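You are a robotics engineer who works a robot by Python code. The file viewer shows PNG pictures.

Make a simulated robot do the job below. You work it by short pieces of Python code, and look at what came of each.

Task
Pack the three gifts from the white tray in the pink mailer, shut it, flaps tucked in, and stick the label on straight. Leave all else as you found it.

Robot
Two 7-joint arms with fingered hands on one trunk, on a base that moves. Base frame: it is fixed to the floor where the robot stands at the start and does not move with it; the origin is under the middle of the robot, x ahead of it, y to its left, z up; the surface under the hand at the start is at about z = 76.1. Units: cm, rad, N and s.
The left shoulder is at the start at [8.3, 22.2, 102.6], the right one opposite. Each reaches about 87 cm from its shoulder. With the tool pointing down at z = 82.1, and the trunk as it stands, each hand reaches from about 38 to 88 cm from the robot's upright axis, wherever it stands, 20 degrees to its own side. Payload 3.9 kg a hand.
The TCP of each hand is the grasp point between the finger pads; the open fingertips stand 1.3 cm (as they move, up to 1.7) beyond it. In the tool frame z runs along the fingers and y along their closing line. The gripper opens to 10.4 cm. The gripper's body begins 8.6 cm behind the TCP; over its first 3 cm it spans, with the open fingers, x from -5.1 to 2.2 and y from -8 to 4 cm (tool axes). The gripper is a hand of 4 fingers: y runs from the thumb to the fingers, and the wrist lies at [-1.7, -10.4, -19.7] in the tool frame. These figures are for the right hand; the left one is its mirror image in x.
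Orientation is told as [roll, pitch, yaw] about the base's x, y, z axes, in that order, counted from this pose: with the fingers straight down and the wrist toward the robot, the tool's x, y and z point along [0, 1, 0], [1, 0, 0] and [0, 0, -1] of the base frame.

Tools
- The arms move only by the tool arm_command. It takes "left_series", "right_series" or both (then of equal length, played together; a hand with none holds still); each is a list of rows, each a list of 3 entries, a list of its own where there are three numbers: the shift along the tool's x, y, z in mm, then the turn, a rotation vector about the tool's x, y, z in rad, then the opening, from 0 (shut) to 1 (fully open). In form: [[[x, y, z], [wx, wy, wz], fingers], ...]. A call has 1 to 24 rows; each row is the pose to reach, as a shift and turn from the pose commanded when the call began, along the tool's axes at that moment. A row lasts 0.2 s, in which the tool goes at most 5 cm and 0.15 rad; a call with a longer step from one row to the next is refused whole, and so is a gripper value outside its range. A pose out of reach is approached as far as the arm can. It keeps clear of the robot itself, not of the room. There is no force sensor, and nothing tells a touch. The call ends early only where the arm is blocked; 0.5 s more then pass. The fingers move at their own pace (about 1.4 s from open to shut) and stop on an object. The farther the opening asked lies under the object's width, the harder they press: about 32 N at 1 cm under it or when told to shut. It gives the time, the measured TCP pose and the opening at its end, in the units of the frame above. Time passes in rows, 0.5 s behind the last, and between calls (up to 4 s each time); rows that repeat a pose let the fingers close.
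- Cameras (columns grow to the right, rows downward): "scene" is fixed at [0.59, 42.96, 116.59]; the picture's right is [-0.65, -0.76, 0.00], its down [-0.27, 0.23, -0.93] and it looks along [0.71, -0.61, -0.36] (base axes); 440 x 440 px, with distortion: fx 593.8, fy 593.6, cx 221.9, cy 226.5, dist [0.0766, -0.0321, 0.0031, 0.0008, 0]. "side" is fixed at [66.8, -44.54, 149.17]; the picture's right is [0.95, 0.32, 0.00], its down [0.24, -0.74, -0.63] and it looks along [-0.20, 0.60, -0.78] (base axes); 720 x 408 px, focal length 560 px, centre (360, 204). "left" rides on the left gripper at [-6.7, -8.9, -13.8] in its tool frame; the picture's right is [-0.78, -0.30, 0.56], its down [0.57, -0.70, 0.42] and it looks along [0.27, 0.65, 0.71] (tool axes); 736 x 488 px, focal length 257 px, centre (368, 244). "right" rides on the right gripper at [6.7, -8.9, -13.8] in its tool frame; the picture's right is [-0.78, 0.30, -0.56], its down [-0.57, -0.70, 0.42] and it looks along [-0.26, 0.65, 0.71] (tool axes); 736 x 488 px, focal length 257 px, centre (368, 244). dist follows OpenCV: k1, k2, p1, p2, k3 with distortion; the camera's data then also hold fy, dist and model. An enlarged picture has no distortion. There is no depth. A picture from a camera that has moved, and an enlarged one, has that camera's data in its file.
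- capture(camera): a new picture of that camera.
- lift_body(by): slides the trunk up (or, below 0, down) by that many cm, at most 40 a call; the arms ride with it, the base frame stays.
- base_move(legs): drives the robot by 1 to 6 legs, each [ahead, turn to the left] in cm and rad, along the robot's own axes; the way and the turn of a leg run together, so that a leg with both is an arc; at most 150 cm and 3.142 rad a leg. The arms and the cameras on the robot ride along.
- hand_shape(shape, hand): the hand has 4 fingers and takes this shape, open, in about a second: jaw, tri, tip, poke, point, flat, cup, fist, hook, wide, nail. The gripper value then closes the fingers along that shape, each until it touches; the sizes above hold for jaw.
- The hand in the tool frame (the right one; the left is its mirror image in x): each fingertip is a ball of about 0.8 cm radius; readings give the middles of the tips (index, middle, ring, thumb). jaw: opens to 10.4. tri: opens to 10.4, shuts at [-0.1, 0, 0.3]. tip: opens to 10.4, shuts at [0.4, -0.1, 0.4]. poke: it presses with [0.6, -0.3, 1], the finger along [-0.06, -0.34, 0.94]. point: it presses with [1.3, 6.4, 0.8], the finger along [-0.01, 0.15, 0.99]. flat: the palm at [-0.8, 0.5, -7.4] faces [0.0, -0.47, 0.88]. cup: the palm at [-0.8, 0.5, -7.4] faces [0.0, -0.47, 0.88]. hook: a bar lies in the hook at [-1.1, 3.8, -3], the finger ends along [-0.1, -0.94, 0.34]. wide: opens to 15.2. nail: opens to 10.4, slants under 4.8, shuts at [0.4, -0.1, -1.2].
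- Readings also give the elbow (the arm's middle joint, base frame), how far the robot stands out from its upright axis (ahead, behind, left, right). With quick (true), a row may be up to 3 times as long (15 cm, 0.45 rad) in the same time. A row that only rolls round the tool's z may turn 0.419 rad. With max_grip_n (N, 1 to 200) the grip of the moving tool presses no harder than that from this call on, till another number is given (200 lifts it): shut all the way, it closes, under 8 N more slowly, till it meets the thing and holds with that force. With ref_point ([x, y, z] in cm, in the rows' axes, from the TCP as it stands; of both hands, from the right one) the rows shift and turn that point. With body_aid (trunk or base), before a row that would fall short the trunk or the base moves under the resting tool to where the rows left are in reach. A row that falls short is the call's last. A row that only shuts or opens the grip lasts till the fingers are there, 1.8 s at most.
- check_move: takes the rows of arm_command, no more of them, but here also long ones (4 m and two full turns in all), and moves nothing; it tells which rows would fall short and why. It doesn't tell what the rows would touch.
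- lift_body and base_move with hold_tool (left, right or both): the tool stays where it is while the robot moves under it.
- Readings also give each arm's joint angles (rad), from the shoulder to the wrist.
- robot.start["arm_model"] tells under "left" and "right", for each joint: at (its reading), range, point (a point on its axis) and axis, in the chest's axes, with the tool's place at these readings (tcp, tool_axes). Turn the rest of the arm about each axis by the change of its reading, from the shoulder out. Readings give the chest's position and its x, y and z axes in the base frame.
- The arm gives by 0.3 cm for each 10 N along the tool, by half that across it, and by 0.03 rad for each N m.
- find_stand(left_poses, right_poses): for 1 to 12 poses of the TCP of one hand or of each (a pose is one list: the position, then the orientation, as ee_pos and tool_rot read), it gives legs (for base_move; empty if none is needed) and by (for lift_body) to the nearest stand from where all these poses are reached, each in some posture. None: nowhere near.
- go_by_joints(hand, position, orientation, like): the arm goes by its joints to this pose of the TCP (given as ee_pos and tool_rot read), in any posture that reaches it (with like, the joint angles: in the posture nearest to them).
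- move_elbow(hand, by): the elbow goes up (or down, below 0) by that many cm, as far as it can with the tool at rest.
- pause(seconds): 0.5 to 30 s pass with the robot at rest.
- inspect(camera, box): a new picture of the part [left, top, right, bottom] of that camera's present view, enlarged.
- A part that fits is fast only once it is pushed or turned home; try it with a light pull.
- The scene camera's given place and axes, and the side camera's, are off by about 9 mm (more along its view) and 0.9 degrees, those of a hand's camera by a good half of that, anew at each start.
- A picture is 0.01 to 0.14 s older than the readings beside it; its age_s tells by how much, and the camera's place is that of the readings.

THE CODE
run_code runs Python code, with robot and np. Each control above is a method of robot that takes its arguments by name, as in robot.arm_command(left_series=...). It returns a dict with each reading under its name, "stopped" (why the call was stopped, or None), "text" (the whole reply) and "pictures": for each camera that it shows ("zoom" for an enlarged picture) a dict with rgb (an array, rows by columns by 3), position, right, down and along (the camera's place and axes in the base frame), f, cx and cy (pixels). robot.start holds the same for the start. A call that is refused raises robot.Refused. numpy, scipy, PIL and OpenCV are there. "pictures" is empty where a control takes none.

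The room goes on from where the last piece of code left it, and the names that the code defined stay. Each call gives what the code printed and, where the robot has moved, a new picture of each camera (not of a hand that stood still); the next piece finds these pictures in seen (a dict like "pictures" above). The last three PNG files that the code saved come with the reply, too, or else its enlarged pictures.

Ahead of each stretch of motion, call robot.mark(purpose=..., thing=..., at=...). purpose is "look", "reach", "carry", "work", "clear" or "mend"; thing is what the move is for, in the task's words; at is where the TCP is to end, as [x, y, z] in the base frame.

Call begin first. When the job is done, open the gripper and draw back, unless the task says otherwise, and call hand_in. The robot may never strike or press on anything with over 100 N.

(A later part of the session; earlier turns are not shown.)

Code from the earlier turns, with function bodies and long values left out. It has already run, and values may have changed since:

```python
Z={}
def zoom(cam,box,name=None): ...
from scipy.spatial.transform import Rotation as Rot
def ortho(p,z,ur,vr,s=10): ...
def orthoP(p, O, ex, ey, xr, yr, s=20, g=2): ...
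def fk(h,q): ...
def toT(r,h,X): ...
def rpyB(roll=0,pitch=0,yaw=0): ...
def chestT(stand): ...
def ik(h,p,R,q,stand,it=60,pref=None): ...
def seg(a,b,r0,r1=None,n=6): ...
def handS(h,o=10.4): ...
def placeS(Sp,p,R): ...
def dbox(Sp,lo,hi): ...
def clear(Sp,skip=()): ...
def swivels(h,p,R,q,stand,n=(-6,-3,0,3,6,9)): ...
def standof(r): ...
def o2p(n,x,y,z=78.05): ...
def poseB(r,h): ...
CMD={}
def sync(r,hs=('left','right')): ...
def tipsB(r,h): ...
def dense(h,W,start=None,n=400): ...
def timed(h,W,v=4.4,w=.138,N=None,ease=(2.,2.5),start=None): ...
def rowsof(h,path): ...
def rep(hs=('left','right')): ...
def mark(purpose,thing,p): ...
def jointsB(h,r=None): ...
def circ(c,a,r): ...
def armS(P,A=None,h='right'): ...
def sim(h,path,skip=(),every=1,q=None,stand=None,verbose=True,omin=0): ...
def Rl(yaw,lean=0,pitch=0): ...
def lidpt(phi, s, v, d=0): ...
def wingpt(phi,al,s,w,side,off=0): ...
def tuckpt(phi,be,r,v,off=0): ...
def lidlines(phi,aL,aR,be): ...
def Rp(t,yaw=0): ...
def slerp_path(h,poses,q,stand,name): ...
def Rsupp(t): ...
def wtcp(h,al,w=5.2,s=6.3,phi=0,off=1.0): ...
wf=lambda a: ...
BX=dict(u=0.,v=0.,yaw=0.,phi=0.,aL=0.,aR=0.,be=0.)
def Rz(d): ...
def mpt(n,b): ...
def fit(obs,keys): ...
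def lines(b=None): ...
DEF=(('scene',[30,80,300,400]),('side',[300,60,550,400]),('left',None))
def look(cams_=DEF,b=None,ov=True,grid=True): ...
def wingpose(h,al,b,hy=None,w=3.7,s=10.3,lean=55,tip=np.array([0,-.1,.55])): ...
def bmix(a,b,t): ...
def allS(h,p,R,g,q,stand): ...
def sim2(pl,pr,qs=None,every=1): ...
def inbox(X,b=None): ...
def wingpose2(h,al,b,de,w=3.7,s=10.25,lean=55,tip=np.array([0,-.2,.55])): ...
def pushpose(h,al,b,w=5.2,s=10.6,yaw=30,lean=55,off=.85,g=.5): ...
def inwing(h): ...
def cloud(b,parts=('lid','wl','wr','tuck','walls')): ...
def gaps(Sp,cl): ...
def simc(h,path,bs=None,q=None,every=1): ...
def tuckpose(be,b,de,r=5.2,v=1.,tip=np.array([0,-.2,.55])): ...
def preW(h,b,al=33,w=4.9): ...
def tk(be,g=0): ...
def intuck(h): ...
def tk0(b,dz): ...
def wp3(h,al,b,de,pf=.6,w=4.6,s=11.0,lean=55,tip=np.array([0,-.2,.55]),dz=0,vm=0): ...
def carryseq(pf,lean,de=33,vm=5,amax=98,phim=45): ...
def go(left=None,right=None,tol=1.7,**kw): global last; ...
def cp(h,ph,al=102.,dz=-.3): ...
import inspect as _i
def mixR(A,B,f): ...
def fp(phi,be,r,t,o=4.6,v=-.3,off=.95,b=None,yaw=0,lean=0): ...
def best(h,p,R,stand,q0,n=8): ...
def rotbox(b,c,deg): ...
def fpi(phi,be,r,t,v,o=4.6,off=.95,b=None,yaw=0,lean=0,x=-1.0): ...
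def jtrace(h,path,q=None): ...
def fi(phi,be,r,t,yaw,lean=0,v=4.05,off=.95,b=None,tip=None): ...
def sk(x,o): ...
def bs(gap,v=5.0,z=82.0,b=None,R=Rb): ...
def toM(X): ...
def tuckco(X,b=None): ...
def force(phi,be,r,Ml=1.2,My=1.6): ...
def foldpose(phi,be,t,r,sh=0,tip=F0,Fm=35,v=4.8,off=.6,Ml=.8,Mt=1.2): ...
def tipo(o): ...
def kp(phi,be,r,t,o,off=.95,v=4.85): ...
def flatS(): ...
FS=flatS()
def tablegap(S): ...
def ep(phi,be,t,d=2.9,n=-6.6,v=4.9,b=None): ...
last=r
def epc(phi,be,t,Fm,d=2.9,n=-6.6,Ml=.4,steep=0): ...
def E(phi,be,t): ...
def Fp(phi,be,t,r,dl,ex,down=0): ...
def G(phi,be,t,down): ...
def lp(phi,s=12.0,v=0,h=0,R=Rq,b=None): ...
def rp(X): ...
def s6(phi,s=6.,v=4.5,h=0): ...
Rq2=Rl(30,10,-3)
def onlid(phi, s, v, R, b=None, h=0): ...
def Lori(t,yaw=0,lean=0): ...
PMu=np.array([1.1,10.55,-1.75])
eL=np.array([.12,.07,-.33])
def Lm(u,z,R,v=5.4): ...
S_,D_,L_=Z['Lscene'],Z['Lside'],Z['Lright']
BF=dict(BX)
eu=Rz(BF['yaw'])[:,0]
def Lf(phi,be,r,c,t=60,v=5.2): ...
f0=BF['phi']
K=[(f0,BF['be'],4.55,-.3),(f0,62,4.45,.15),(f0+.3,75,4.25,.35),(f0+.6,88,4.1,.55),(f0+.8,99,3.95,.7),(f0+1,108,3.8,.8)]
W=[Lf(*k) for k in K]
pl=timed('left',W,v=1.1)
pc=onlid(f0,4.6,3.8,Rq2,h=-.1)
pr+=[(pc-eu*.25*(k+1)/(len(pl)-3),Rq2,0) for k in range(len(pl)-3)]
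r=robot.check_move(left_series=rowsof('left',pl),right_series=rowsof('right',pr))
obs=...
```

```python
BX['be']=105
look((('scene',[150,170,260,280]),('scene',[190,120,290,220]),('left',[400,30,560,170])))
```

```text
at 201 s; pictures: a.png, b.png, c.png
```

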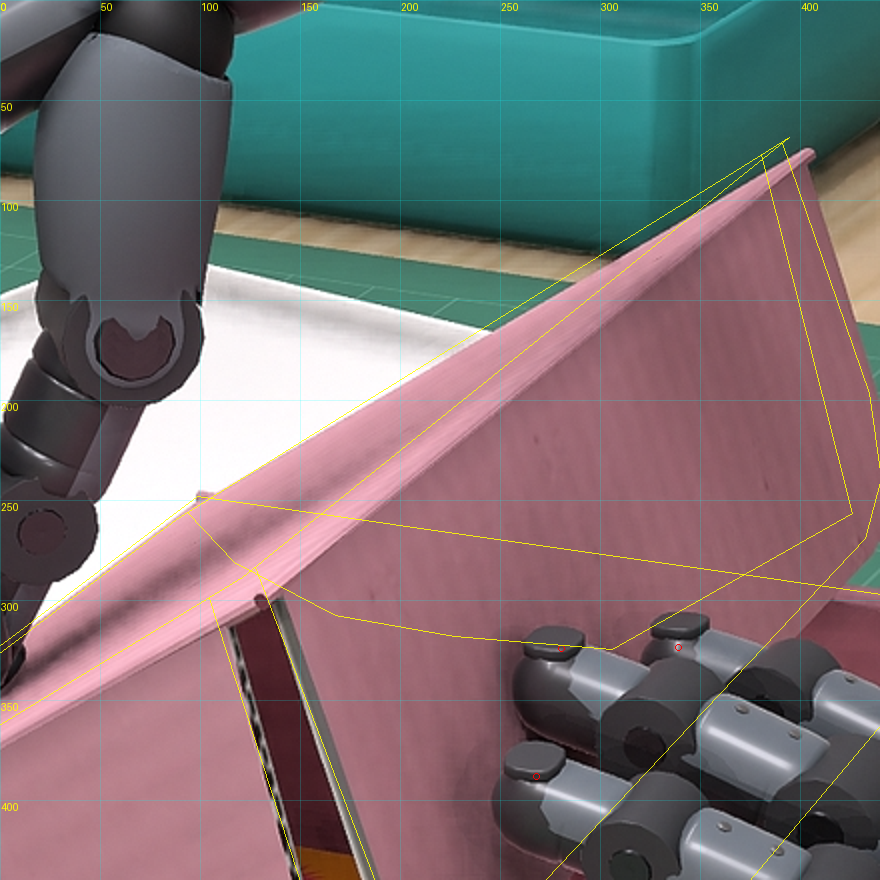

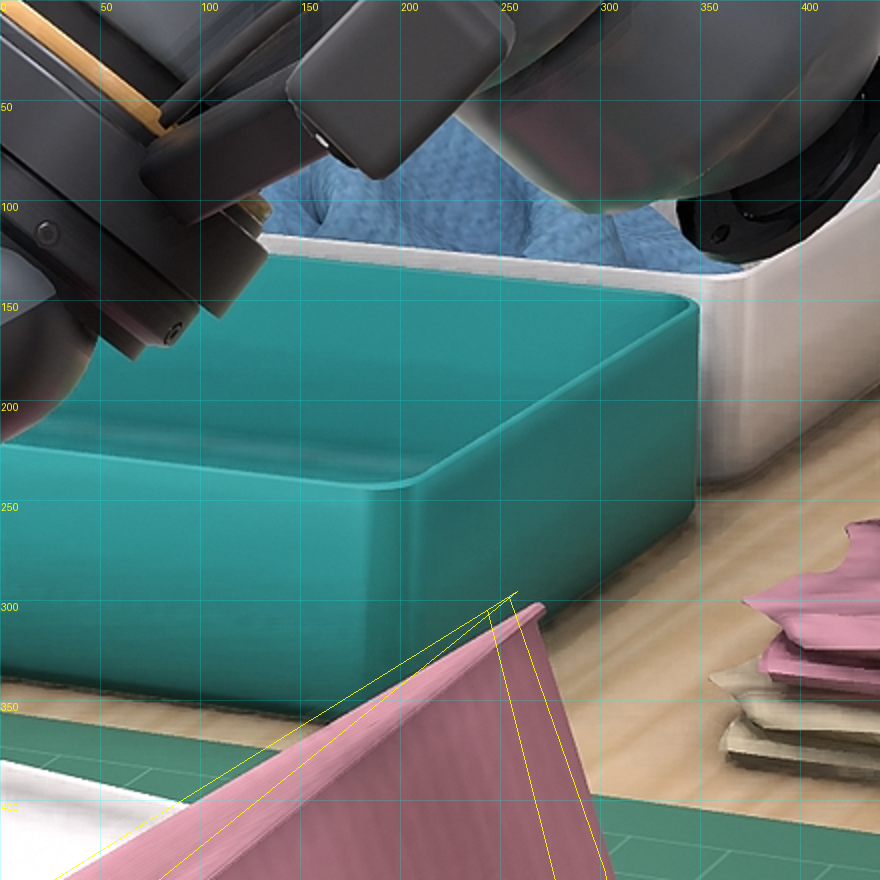

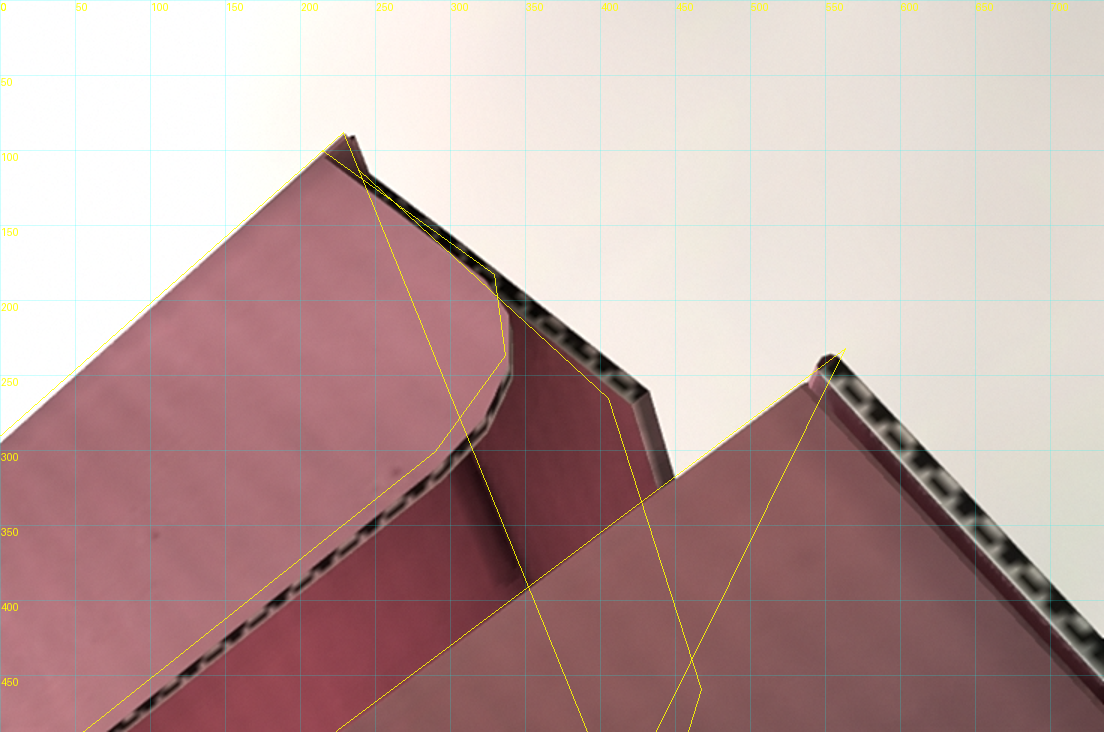

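```python
Z['s1']=Z['Lscene'];Z['l1']=Z['Lleft']
BX['be']=107;BX['phi']=55
look((('scene',[140,220,260,340]),('scene',[60,160,290,390])))
```

```text
at 204 s; pictures: a.png, b.png
```

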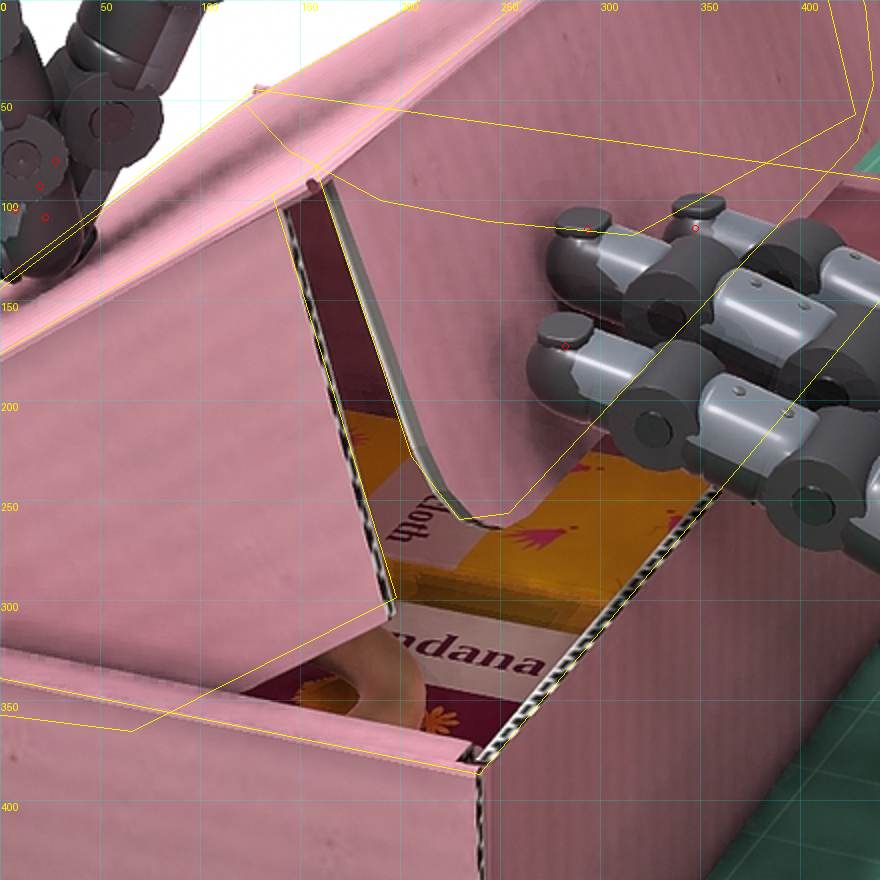

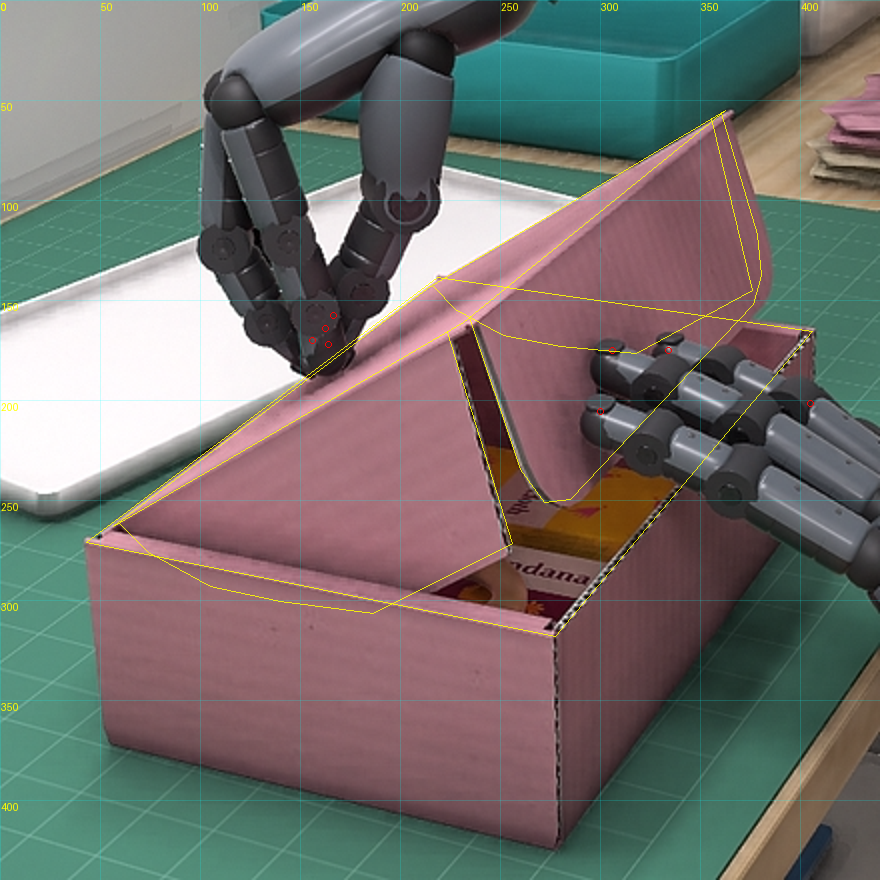

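```python
p=Z['Lscene']
fit([(p,n,*x) for n,x in dict(BLt=(43,270),BLb=(53,371),FLt=(277,317),FLb=(278,423),FRt=(407,164),CL=(234,162),CR=(366,57),WL=(255,273),TL=(283,253),TR=(379,156)).items()],['u','v','yaw','phi','be'])
intuck('left');print(toM(tipsB(last,'left')),toM(tipsB(last,'right')))
def inlid(X,b=None):
    b=b or BX;f=lambda s,v,d:inbox(lidpt(b['phi'],s,v,d),b);O=f(0,0,0);M=np.array([f(1,0,0)-O,f(0,1,0)-O,f(0,0,1)-O]).T;return (np.array(X)-O)@M
print('R in lid',inlid(tipsB(last,'right')))
for ph in (55,60,64,67,70,75):
    print(ph,[tuckpt(ph,be,6.8,0)[[0,2]].round(2).tolist() for be in (100,104,108,110)])
print(np.array(FS).shape if not isinstance(FS,tuple) else [np.shape(a) for a in FS])
print(CMD)
```

```text
{'u': 0.92, 'v': 0.09, 'yaw': 2.34, 'phi': 55.97, 'aL': 92, 'aR': 92, 'be': 107.24, 'pitch': 0} res [ 0.06 -0.05  0.05 -0.07 -0.05 -0.02  0.01  0.07  0.04  0.09 -0.05  0.11 -0.03  0.04 -0.01  0.06  0.09 -0.05 -0.11 -0.1 ]
left r,v,n [[4.4, 2.32, 1.56], [3.28, 5.04, 1.03], [4.26, 7.81, 1.53], [7.75, -0.27, 4.75]] normal in tool [ 0.   -0.22 -0.98]
[[ -7.69   2.32  88.44]
 [ -6.87   5.04  89.36]
 [ -7.63   7.81  88.56]
 [-11.72  -0.27  86.15]] [[ 3.19  5.17 88.08]
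 [ 4.57  3.87 87.5 ]
 [ 4.86  1.89 87.64]
 [ 3.86  4.17 88.17]]
R in lid [[6.41 5.17 1.13]
 [4.94 3.87 1.43]
 [4.78 1.89 1.71]
 [5.91 4.17 1.59]]
55 [[-7.66, 86.25], [-7.22, 86.06], [-6.77, 85.91], [-6.55, 85.84]]
60 [[-7.84, 84.89], [-7.38, 84.74], [-6.92, 84.62], [-6.69, 84.58]]
64 [[-7.89, 83.79], [-7.43, 83.67], [-6.96, 83.59], [-6.73, 83.56]]
67 [[-7.88, 82.96], [-7.42, 82.87], [-6.94, 82.81], [-6.71, 82.8]]
70 [[-7.83, 82.14], [-7.36, 82.07], [-6.89, 82.04], [-6.65, 82.03]]
75 [[-7.65, 80.77], [-7.17, 80.75], [-6.7, 80.76], [-6.46, 80.77]]
(65, 4)
{'left': [array([-9.74,  3.55, 79.08]), array([[-0.05,  0.5 ,  0.87],
       [ 1.  ,  0.03,  0.04],
       [-0.  ,  0.87, -0.5 ]]), 1.0], 'right': [array([ 3.96,  4.68, 88.14]), array([[-0.5 ,  0.86, -0.04],
       [ 0.85,  0.5 ,  0.18],
       [ 0.17,  0.05, -0.98]]), 0]}
at 204 s; pictures: none, as the robot has not moved
```

```python
B0=dict(BX);L0=[np.array(CMD['left'][0]),CMD['left'][1].copy()];R0=[np.array(CMD['right'][0]),CMD['right'][1].copy()]
Lact=poseB(last,'left');ci=inlid(tipsB(last,'right'))[0];TI=np.array(last['right_fingertips'][0])
def Lg(phi,be,dr=0):
    return (L0[0]+inbox(tuckpt(phi,be,3.28+dr,5.04,1.03),B0)-inbox(tuckpt(B0['phi'],B0['be'],3.28,5.04,1.03),B0),L0[1],1)
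def Rg(phi,pre,k=.7):
    ax=Rz(B0['yaw'])@[0,-1,0];R=Rot.from_rotvec(ax*np.radians(k*(phi-B0['phi']))).as_matrix()@R0[1]
    tip=R0[0]+R0[1]@TI+inbox(lidpt(phi,ci[0],ci[1],ci[2]-pre),B0)-inbox(lidpt(B0['phi'],*ci),B0)
    return (tip-R@TI,R,0)
for ph in (56,62,66,68,70,72,74):
    b=dict(B0,phi=ph,be=109.5);p,R,_=Lg(ph,109.5);S=placeS(FS,p+Lact[0]-L0[0],Lact[1])
    print(ph,p.round(2),gaps(S,cloud(b,('walls','tuck'))),'table',tablegap(S),Rg(ph,.25)[0].round(2))
print(Rg(90,.5))
print(robot.check_move(left_series=rowsof('left',[Lg(a,109.5) for a in(60,65,70)]),right_series=rowsof('right',[Rg(a,.3) for a in(60,70,90)]))['text'])
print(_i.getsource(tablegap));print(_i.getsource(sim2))
```

```text
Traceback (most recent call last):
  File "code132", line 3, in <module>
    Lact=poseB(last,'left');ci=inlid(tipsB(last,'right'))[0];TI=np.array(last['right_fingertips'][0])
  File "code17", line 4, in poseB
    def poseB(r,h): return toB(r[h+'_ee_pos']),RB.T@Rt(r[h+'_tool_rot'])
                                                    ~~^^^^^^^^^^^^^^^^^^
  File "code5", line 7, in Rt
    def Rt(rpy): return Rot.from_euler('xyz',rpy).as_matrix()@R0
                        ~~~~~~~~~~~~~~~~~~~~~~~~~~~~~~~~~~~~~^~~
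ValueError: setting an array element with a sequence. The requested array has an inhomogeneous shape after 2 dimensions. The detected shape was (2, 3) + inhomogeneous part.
at 204 s; pictures: none, as the robot has not moved
```

```python
Rc0=R0;Lc0=L0
R0=np.array([[0,1,0],[1,0,0],[0,0,-1.]])
import types
def users(n):
    def names(c): 
        s=set(c.co_names)
        for k in c.co_consts:
            if isinstance(k,types.CodeType): s|=names(k)
        return s
    return [k for k,f in list(globals().items()) if isinstance(f,types.FunctionType) and f.__globals__ is globals() and n in names(f.__code__)]
for n in('R0','L0','B0','ci','TI','Lg','Rg','Lact','p','b','S','R','obs'): print(n,users(n))
rep()
```

```text
R0 ['Rt', 'rpyB']
L0 []
B0 []
ci []
TI ['wtcp']
Lg []
Rg []
Lact []
p ['sk']
b []
S []
R ['sk']
obs []
t 193.0 left tcp [-9.6   3.55 78.98] err [ 0.14  0.   -0.1 ] [ 0.1  -0.44 -0.21] open 9.61 q [-0.246, 0.785, -0.874, 1.801, -1.923, -0.941, 2.393] elbow [-54.64  24.62  95.3 ]
  tipsT [[-1.61, 9.54, -2.34], [1.1, 10.76, -2.07], [3.88, 9.7, -2.33], [-4.18, 5.55, -4.72]] 
  tipsB [[-6.86, 2.09, 88.44], [-6.15, 4.84, 89.36], [-7.02, 7.58, 88.56], [-10.78, -0.67, 86.15]]
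t 193.0 right tcp [ 4.21  4.63 88.21] err [ 0.25 -0.05  0.07] [ 0.13  0.17 -0.14] open 0.0 q [1.716, 0.656, -1.979, 1.88, 0.632, -0.684, 1.944] elbow [ -6.15 -35.62 123.77]
  tipsT [[0.77, 0.1, 0.28], [-1.1, 0.69, 0.56], [-2.93, 0.04, 0.05], [-0.39, 0.23, -0.02]] 
  tipsB [[3.9, 5.39, 88.08], [5.33, 4.14, 87.5], [5.7, 2.17, 87.64], [4.6, 4.41, 88.17]]
  stand [-48.04 -15.7    0.2  116.61]
at 204 s; pictures: none, as the robot has not moved
```

```python
Lact=poseB(last,'left');ci=inlid(tipsB(last,'right'))[0];TIx=np.array(last['right_fingertips'][0])
def Lg(phi,be,dr=0):
    return (Lc0[0]+inbox(tuckpt(phi,be,3.28+dr,5.04,1.03),B0)-inbox(tuckpt(B0['phi'],B0['be'],3.28,5.04,1.03),B0),Lc0[1],1)
def Rg(phi,pre,k=.7):
    ax=Rz(B0['yaw'])@[0,-1,0];R=Rot.from_rotvec(ax*np.radians(k*(phi-B0['phi']))).as_matrix()@Rc0[1]
    tip=Rc0[0]+Rc0[1]@TIx+inbox(lidpt(phi,ci[0],ci[1],ci[2]-pre),B0)-inbox(lidpt(B0['phi'],*ci),B0)
    return (tip-R@TIx,R,0)
for ph in (56,62,66,68,70,72,74):
    b=dict(B0,phi=ph,be=109.5);p,R,_=Lg(ph,109.5);S=placeS(FS,p+Lact[0]-Lc0[0],Lact[1])
    print(ph,p.round(2),gaps(S,cloud(b,('walls','tuck'))),'table',tablegap(S),Rg(ph,.25)[0].round(2))
print(Rg(90,.5))
print(robot.check_move(left_series=rowsof('left',[Lg(a,109.5) for a in(60,65,70)]),right_series=rowsof('right',[Rg(a,.3) for a in(60,70,90)]))['text'])
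```

```text
56 [-9.63  3.56 79.  ] {'walls': 3.0, 'tuck': -0.5} table 5.5569098630175695 [ 3.81  4.67 87.93]
62 [-10.15   3.53  77.44] {'walls': 1.8, 'tuck': -0.4} table 4.46745830438616 [ 3.38  4.66 87.42]
66 [-10.4    3.52  76.37] {'walls': 1.0, 'tuck': -0.4} table 3.7207068278154 [ 3.12  4.64 87.06]
68 [-10.5    3.52  75.83] {'walls': 0.5, 'tuck': -0.4} table 3.3442326743936266 [ 3.    4.64 86.87]
70 [-10.58   3.52  75.29] {'walls': 0.0, 'tuck': -0.4} table 2.872895688500878 [ 2.89  4.64 86.68]
72 [-10.64   3.51  74.74] {'walls': -0.4, 'tuck': -0.4} table 2.4109218246664805 [ 2.78  4.63 86.48]
74 [-10.68   3.51  74.2 ] {'walls': -0.5, 'tuck': -0.3} table 1.9628511631910928 [ 2.68  4.63 86.28]
(array([ 2.15,  4.6 , 84.35]), array([[-0.53,  0.77,  0.36],
       [ 0.85,  0.5 ,  0.19],
       [-0.03,  0.41, -0.91]]), 0)
every row is in reach
left fingertips at the last pose, as now bent (base frame): [[50.1, -2.4, 84.5], [49.7, 0.5, 85.1], [47.7, 2.6, 84.6], [47.8, -6.4, 82.2]]
right fingertips at the last pose, as now bent (base frame): [[57.8, 4.7, 84.2], [59.6, 4.3, 84.3], [60.9, 2.8, 84.7], [58.5, 3.9, 84.4]]
at 206 s; pictures: scene, side
```

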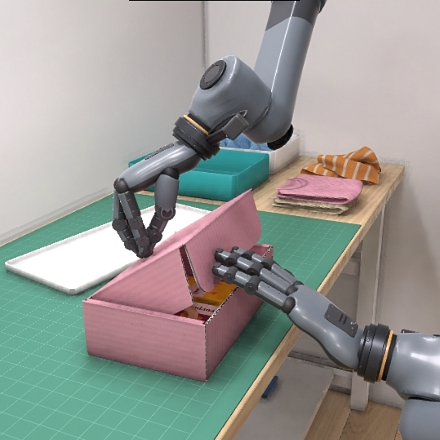

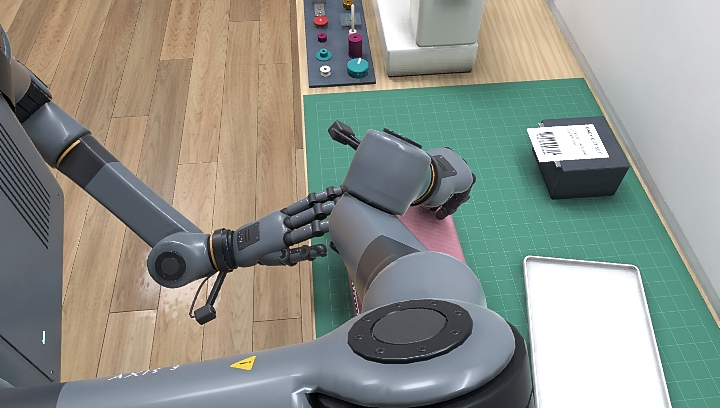

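```python
ph=[56.5,58,59.7,61.2,62];pre=[.15,.22,.25,.25,.25];be=[108,108.8,109.3,109.5,109.5]
mark('work','mailer lid and front flap',Rg(62,.25)[0])
go(left=[Lg(a,b) for a,b in zip(ph,be)],right=[Rg(a,b) for a,b in zip(ph,pre)])
BX['phi']=62;BX['be']=109.5
look((('scene',[140,220,260,340]),('scene',[60,160,290,390]),('left',[380,30,620,220])))
```

```text
t 207.3 left tcp [-10.11   3.61  77.16] err [ 0.04  0.08 -0.28] [ 0.08 -0.5  -0.14] open 9.61 q [-0.236, 0.771, -0.895, 1.744, -1.951, -0.969, 2.433] elbow [-54.28  24.82  94.75]
  tipsT [[-1.61, 9.54, -2.34], [0.99, 10.45, -1.78], [3.88, 9.7, -2.33], [-4.18, 5.55, -4.72]] 
  tipsB [[-7.38, 2.16, 86.62], [-6.57, 4.8, 87.13], [-7.55, 7.64, 86.74], [-11.3, -0.6, 84.33]]
t 207.3 right tcp [ 3.67  4.79 87.62] err [0.3  0.13 0.2 ] [ 0.12 -0.22 -0.03] open 0.0 q [1.67, 0.649, -1.972, 1.901, 0.487, -0.764, 2.004] elbow [ -6.   -35.99 122.62]
  tipsT [[0.7, 0.23, 0.39], [-1.02, 0.76, 0.6], [-3.04, 0.39, 0.17], [-0.39, -0.01, 0.14]] 
  tipsB [[3.53, 5.57, 87.36], [4.87, 4.41, 86.98], [5.57, 2.44, 87.08], [3.87, 4.48, 87.43]]
  stand [-48.19 -15.66   0.2  116.86]
at 209 s; pictures: scene, right, left, side, a.png, b.png, c.png
```

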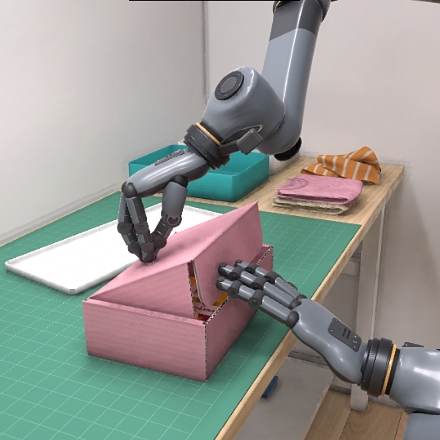

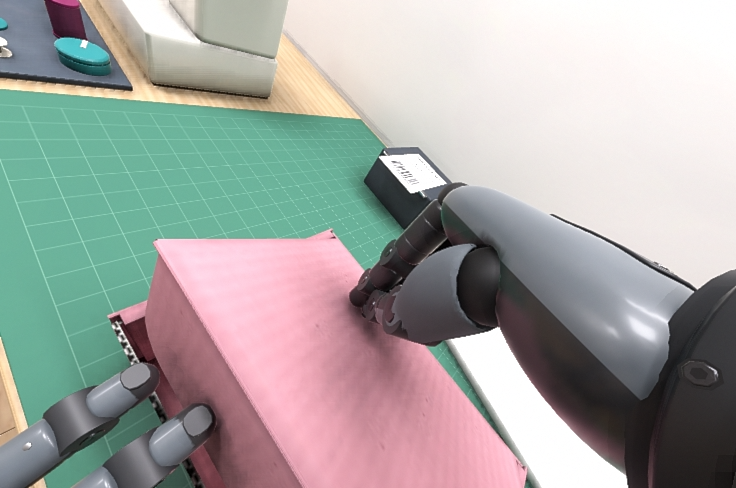

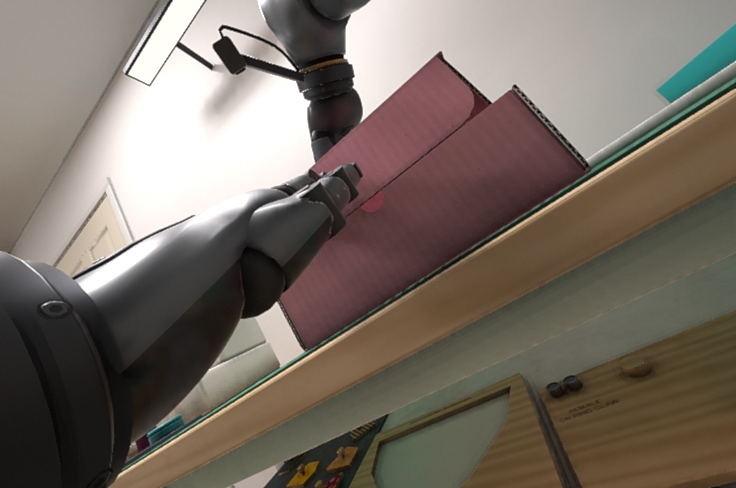

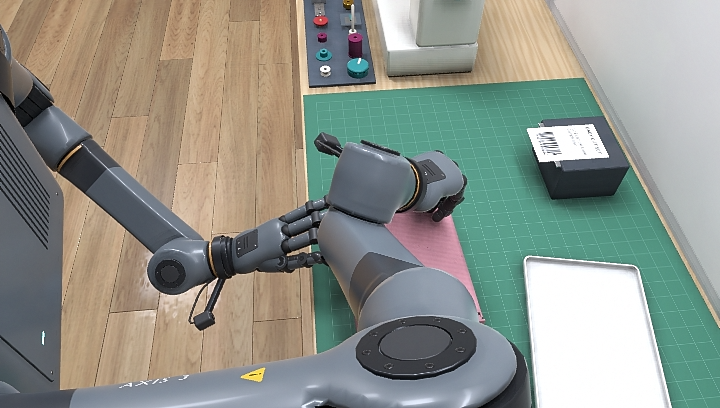

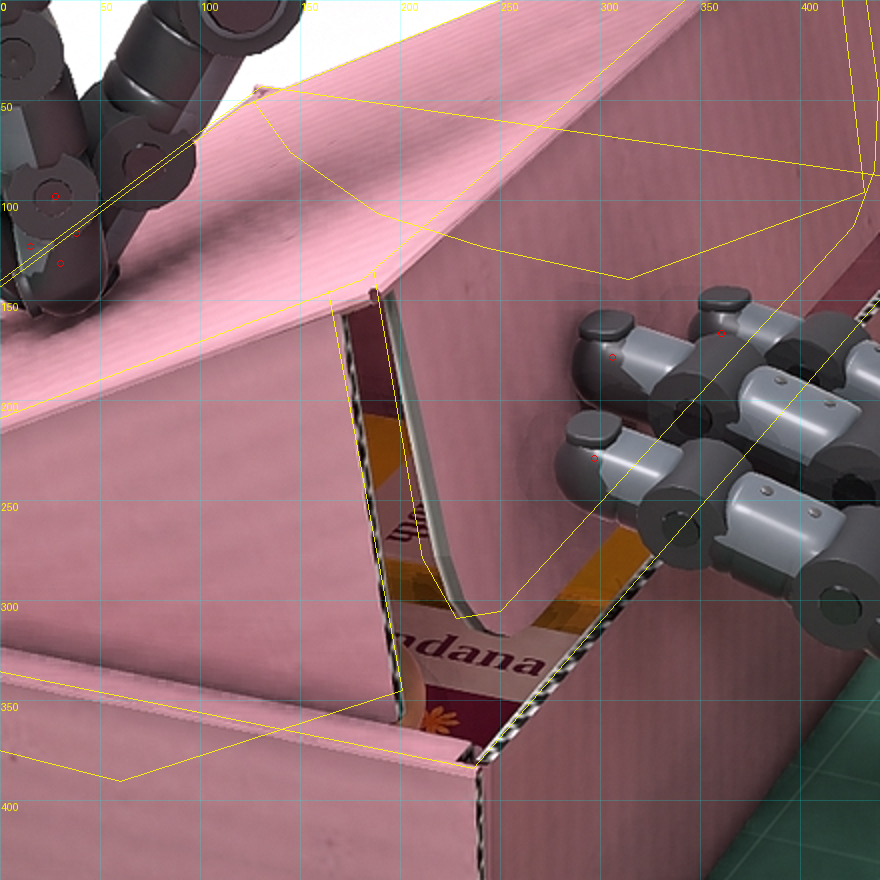

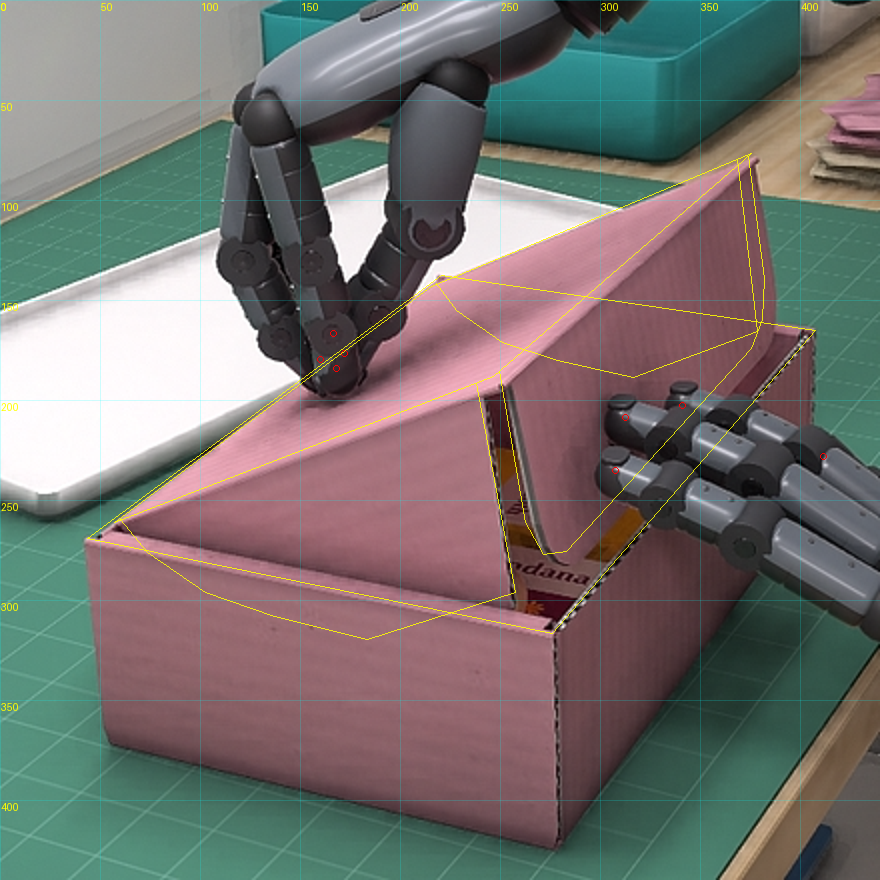

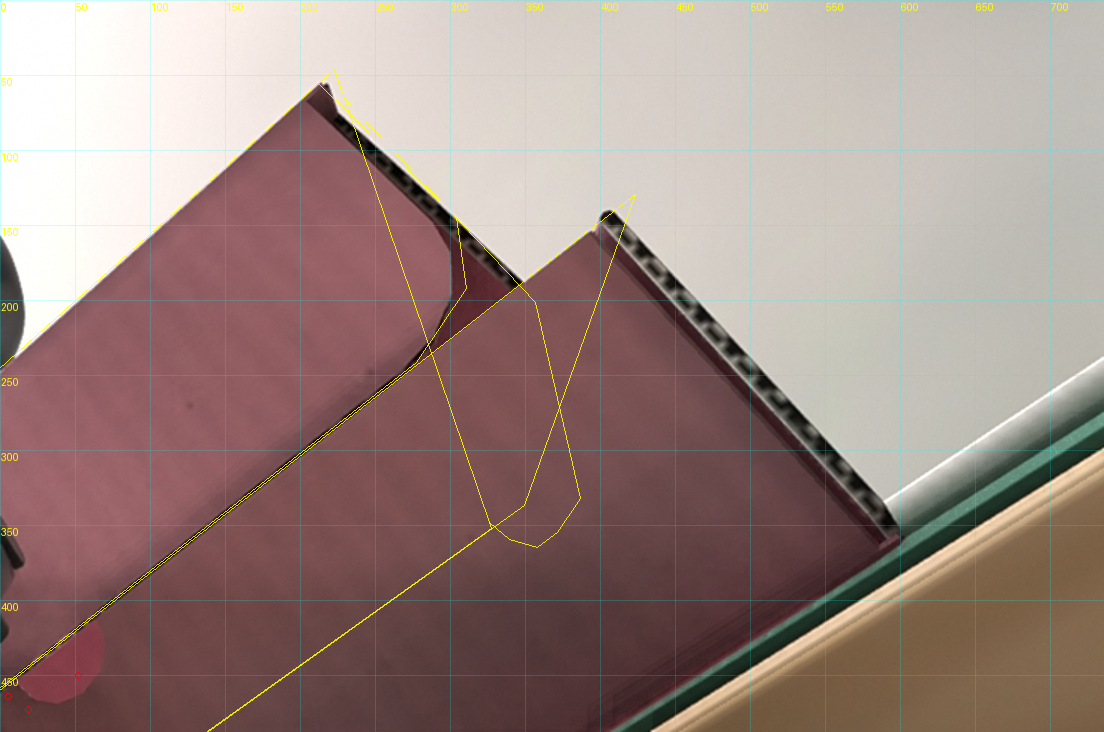

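```python
p=Z['Lscene']
fit([(p,n,*x) for n,x in dict(BLt=(43,270),BLb=(53,371),FLt=(277,317),FLb=(278,423),FRt=(407,164),CL=(248,192),CR=(379,80),WL=(257,304),TL=(285,281),TR=(381,172)).items()],['u','v','yaw','phi','be'])
print(tuckpt(BX['phi'],BX['be'],6.8,0));intuck('left');print(toM(tipsB(last,'left')),inlid(tipsB(last,'right')))
look((('right',[90,280,250,480]),),ov=True)
```

```text
{'u': 0.89, 'v': 0.13, 'yaw': 2.27, 'phi': 62.83, 'aL': 92, 'aR': 92, 'be': 107.17, 'pitch': 0} res [ 0.04 -0.04  0.04 -0.05 -0.06  0.01 -0.    0.1   0.06  0.12  0.03  0.01 -0.11 -0.03 -0.01 -0.26  0.13 -0.11 -0.12  0.41]
[-7.06  0.   83.91]
left r,v,n [[4.33, 2.35, 1.58], [3.67, 4.96, 0.77], [4.2, 7.85, 1.55], [7.28, -0.25, 5.14]] normal in tool [ 0.01 -0.33 -0.94]
[[ -8.19   2.35  86.62]
 [ -7.27   4.96  87.13]
 [ -8.13   7.85  86.74]
 [-12.21  -0.25  84.33]] [[6.21 5.33 1.1 ]
 [4.88 4.13 1.35]
 [4.37 2.12 1.72]
 [5.97 4.23 1.29]]
at 211 s; pictures: a.png
```

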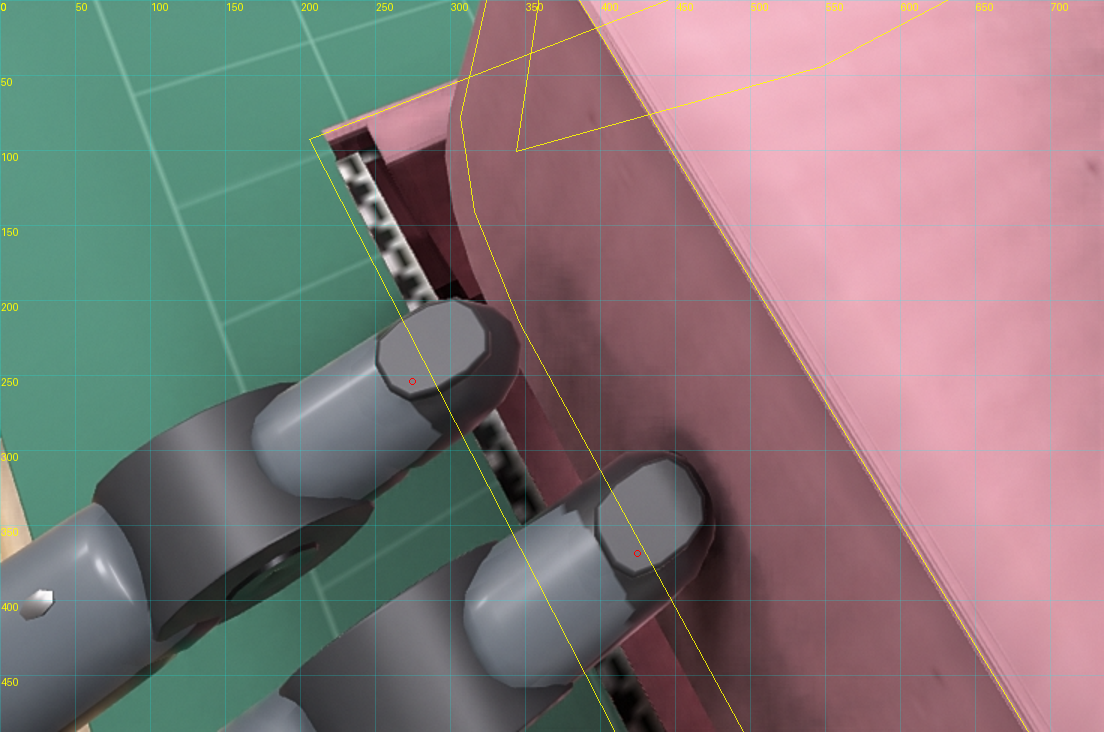

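```python
ph=[63.2,65,66.8,68.6,70.5,72.4,74,75];pre=[.25,.27,.3,.3,.32,.35,.35,.35]
e=Rz(B0['yaw'])@[-1,0,0.]
def Lo(ph,d,dz=0): p,R,g=Lg(ph,109.5);return (p+e*d+[0,0,dz],R,g)
pl=[Lo(63.2,0),Lo(64.9,0),Lo(66.3,0),Lo(66.8,.25),Lo(66.8,.8,.1),Lo(66.8,1.6,.4),Lo(66.8,2.4,.8),Lo(66.8,2.8,1.1)]
mark('work','mailer lid and front flap',Rg(75,.35)[0])
go(left=pl,right=[Rg(a,b) for a,b in zip(ph,pre)])
BX['phi']=75;BX['be']=99
look((('scene',[60,160,290,390]),('right',[60,200,400,480]),('left',[280,0,660,300])))
```

```text
t 212.9 left tcp [-13.26   3.44  76.93] err [-0.02  0.03 -0.32] [ 0.02  0.01 -0.25] open 9.61 q [-0.305, 0.798, -0.901, 1.773, -1.99, -1.0, 2.445] elbow [-56.08  24.7   95.83]
  tipsT [[-1.61, 9.54, -2.34], [1.16, 10.51, -1.89], [3.88, 9.7, -2.33], [-4.18, 5.55, -4.72]] 
  tipsB [[-10.45, 1.99, 86.37], [-9.7, 4.79, 86.97], [-10.6, 7.48, 86.48], [-14.39, -0.77, 84.11]]
t 212.9 right tcp [ 2.72  4.68 86.23] err [0.11 0.05 0.14] [ 0.35 -0.22 -0.05] open 0.0 q [1.597, 0.607, -1.997, 1.916, 0.237, -0.932, 2.107] elbow [ -5.89 -35.37 120.36]
  tipsT [[0.7, 0.23, 0.39], [-1.02, 0.76, 0.6], [-3.04, 0.39, 0.17], [-0.39, -0.01, 0.14]] 
  tipsB [[2.62, 5.46, 85.96], [4.0, 4.3, 85.78], [4.68, 2.33, 85.97], [2.94, 4.37, 86.07]]
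  stand [-48.24 -15.72   0.2  116.94]
at 214 s; pictures: scene, right, left, side, a.png, b.png, c.png
```

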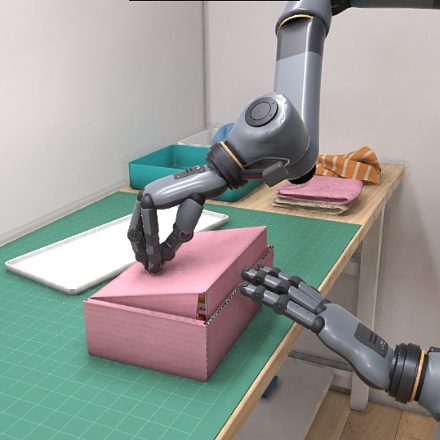

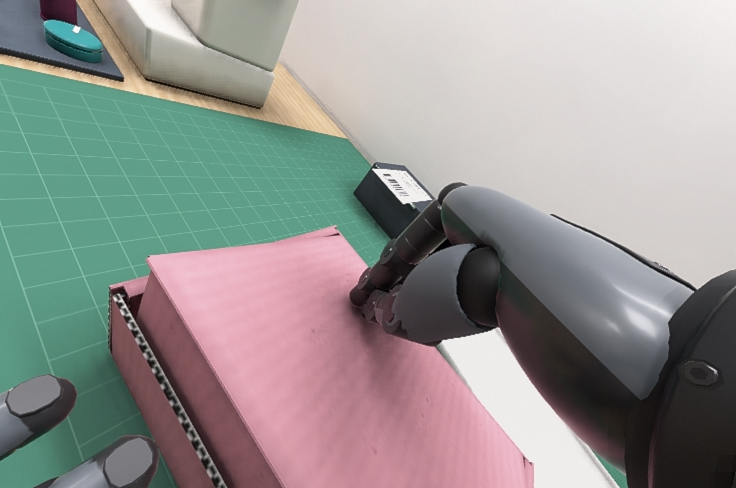

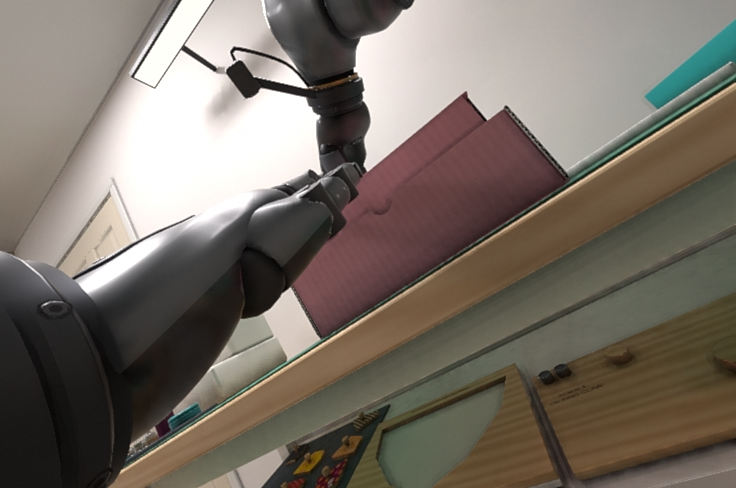

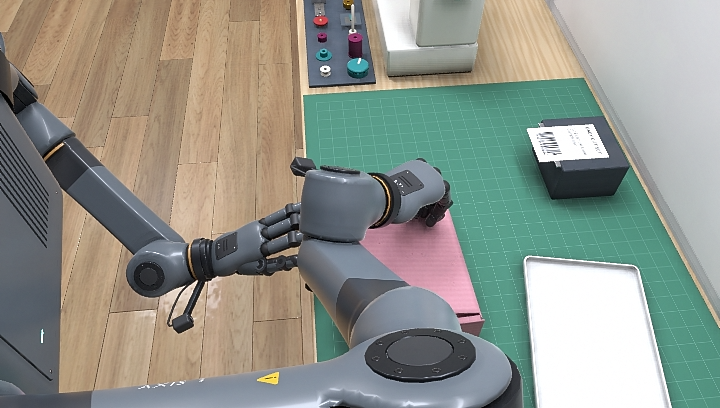

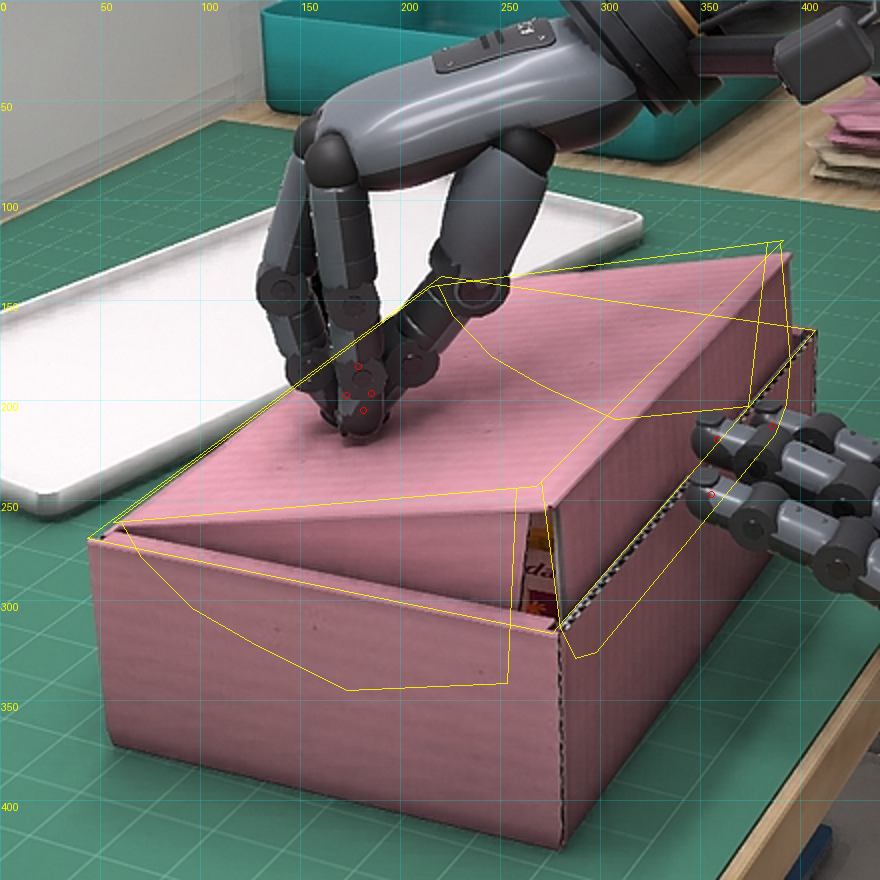

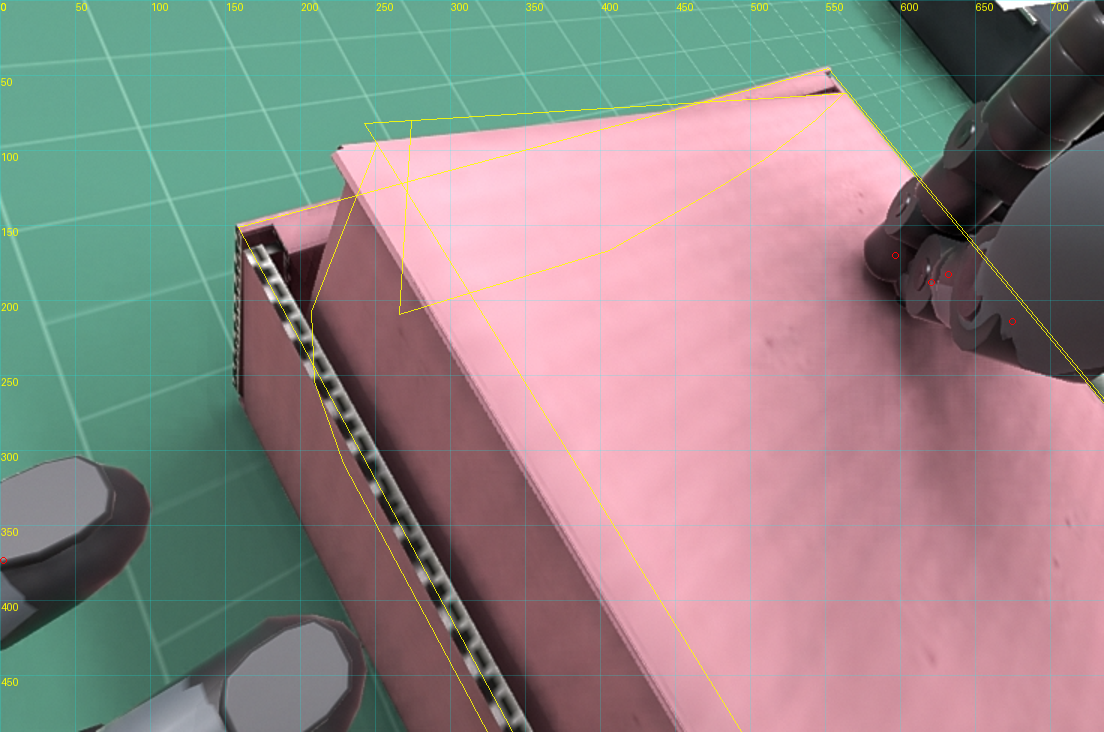

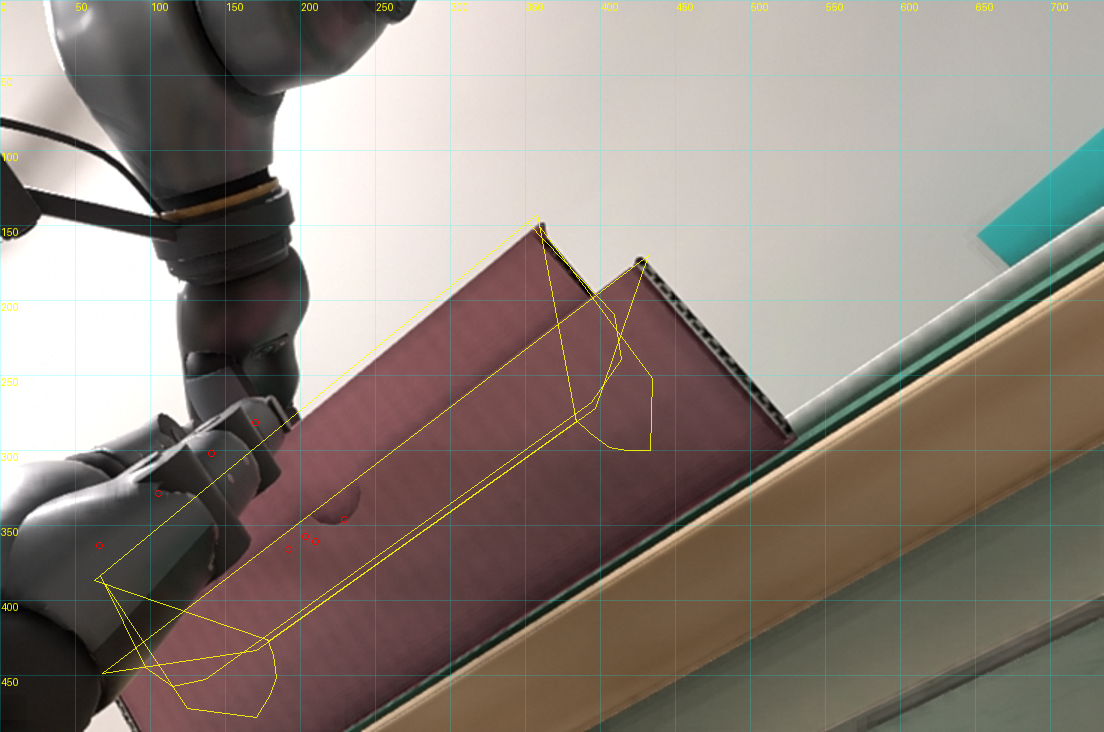

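```python
p=Z['Lscene']
fit([(p,n,*x) for n,x in dict(BLt=(44,270),BLb=(56,372),FLt=(280,317),FLb=(281,424),FRt=(409,165),CL=(274,254),CR=(396,128)).items()],['u','v','yaw','phi'])
print(inlid(tipsB(last,'right')))
zoom('side',[500,90,660,220],'sd5');zoom('right',[340,140,460,240],'rd5')
from PIL import Image
Image.fromarray(Z['sd5']['rgb']).resize((1080,612)).save('a.png');Image.fromarray(Z['rd5']['rgb']).resize((1104,732)).save('b.png');Image.fromarray(Z['ll3']['rgb']).resize((1104,732)).save('c.png')
```

```text
{'u': 0.75, 'v': 0.11, 'yaw': 2.49, 'phi': 77.44, 'aL': 92, 'aR': 92, 'be': 99, 'pitch': 0} res [ 0.13  0.01 -0.02 -0.07 -0.04  0.02  0.01  0.06  0.01  0.04 -0.   -0.   -0.08  0.02]
[[6.16 5.26 1.1 ]
 [4.82 4.05 1.22]
 [4.29 2.04 1.53]
 [5.91 4.16 1.26]]
at 216 s; pictures: a.png, b.png, c.png
```

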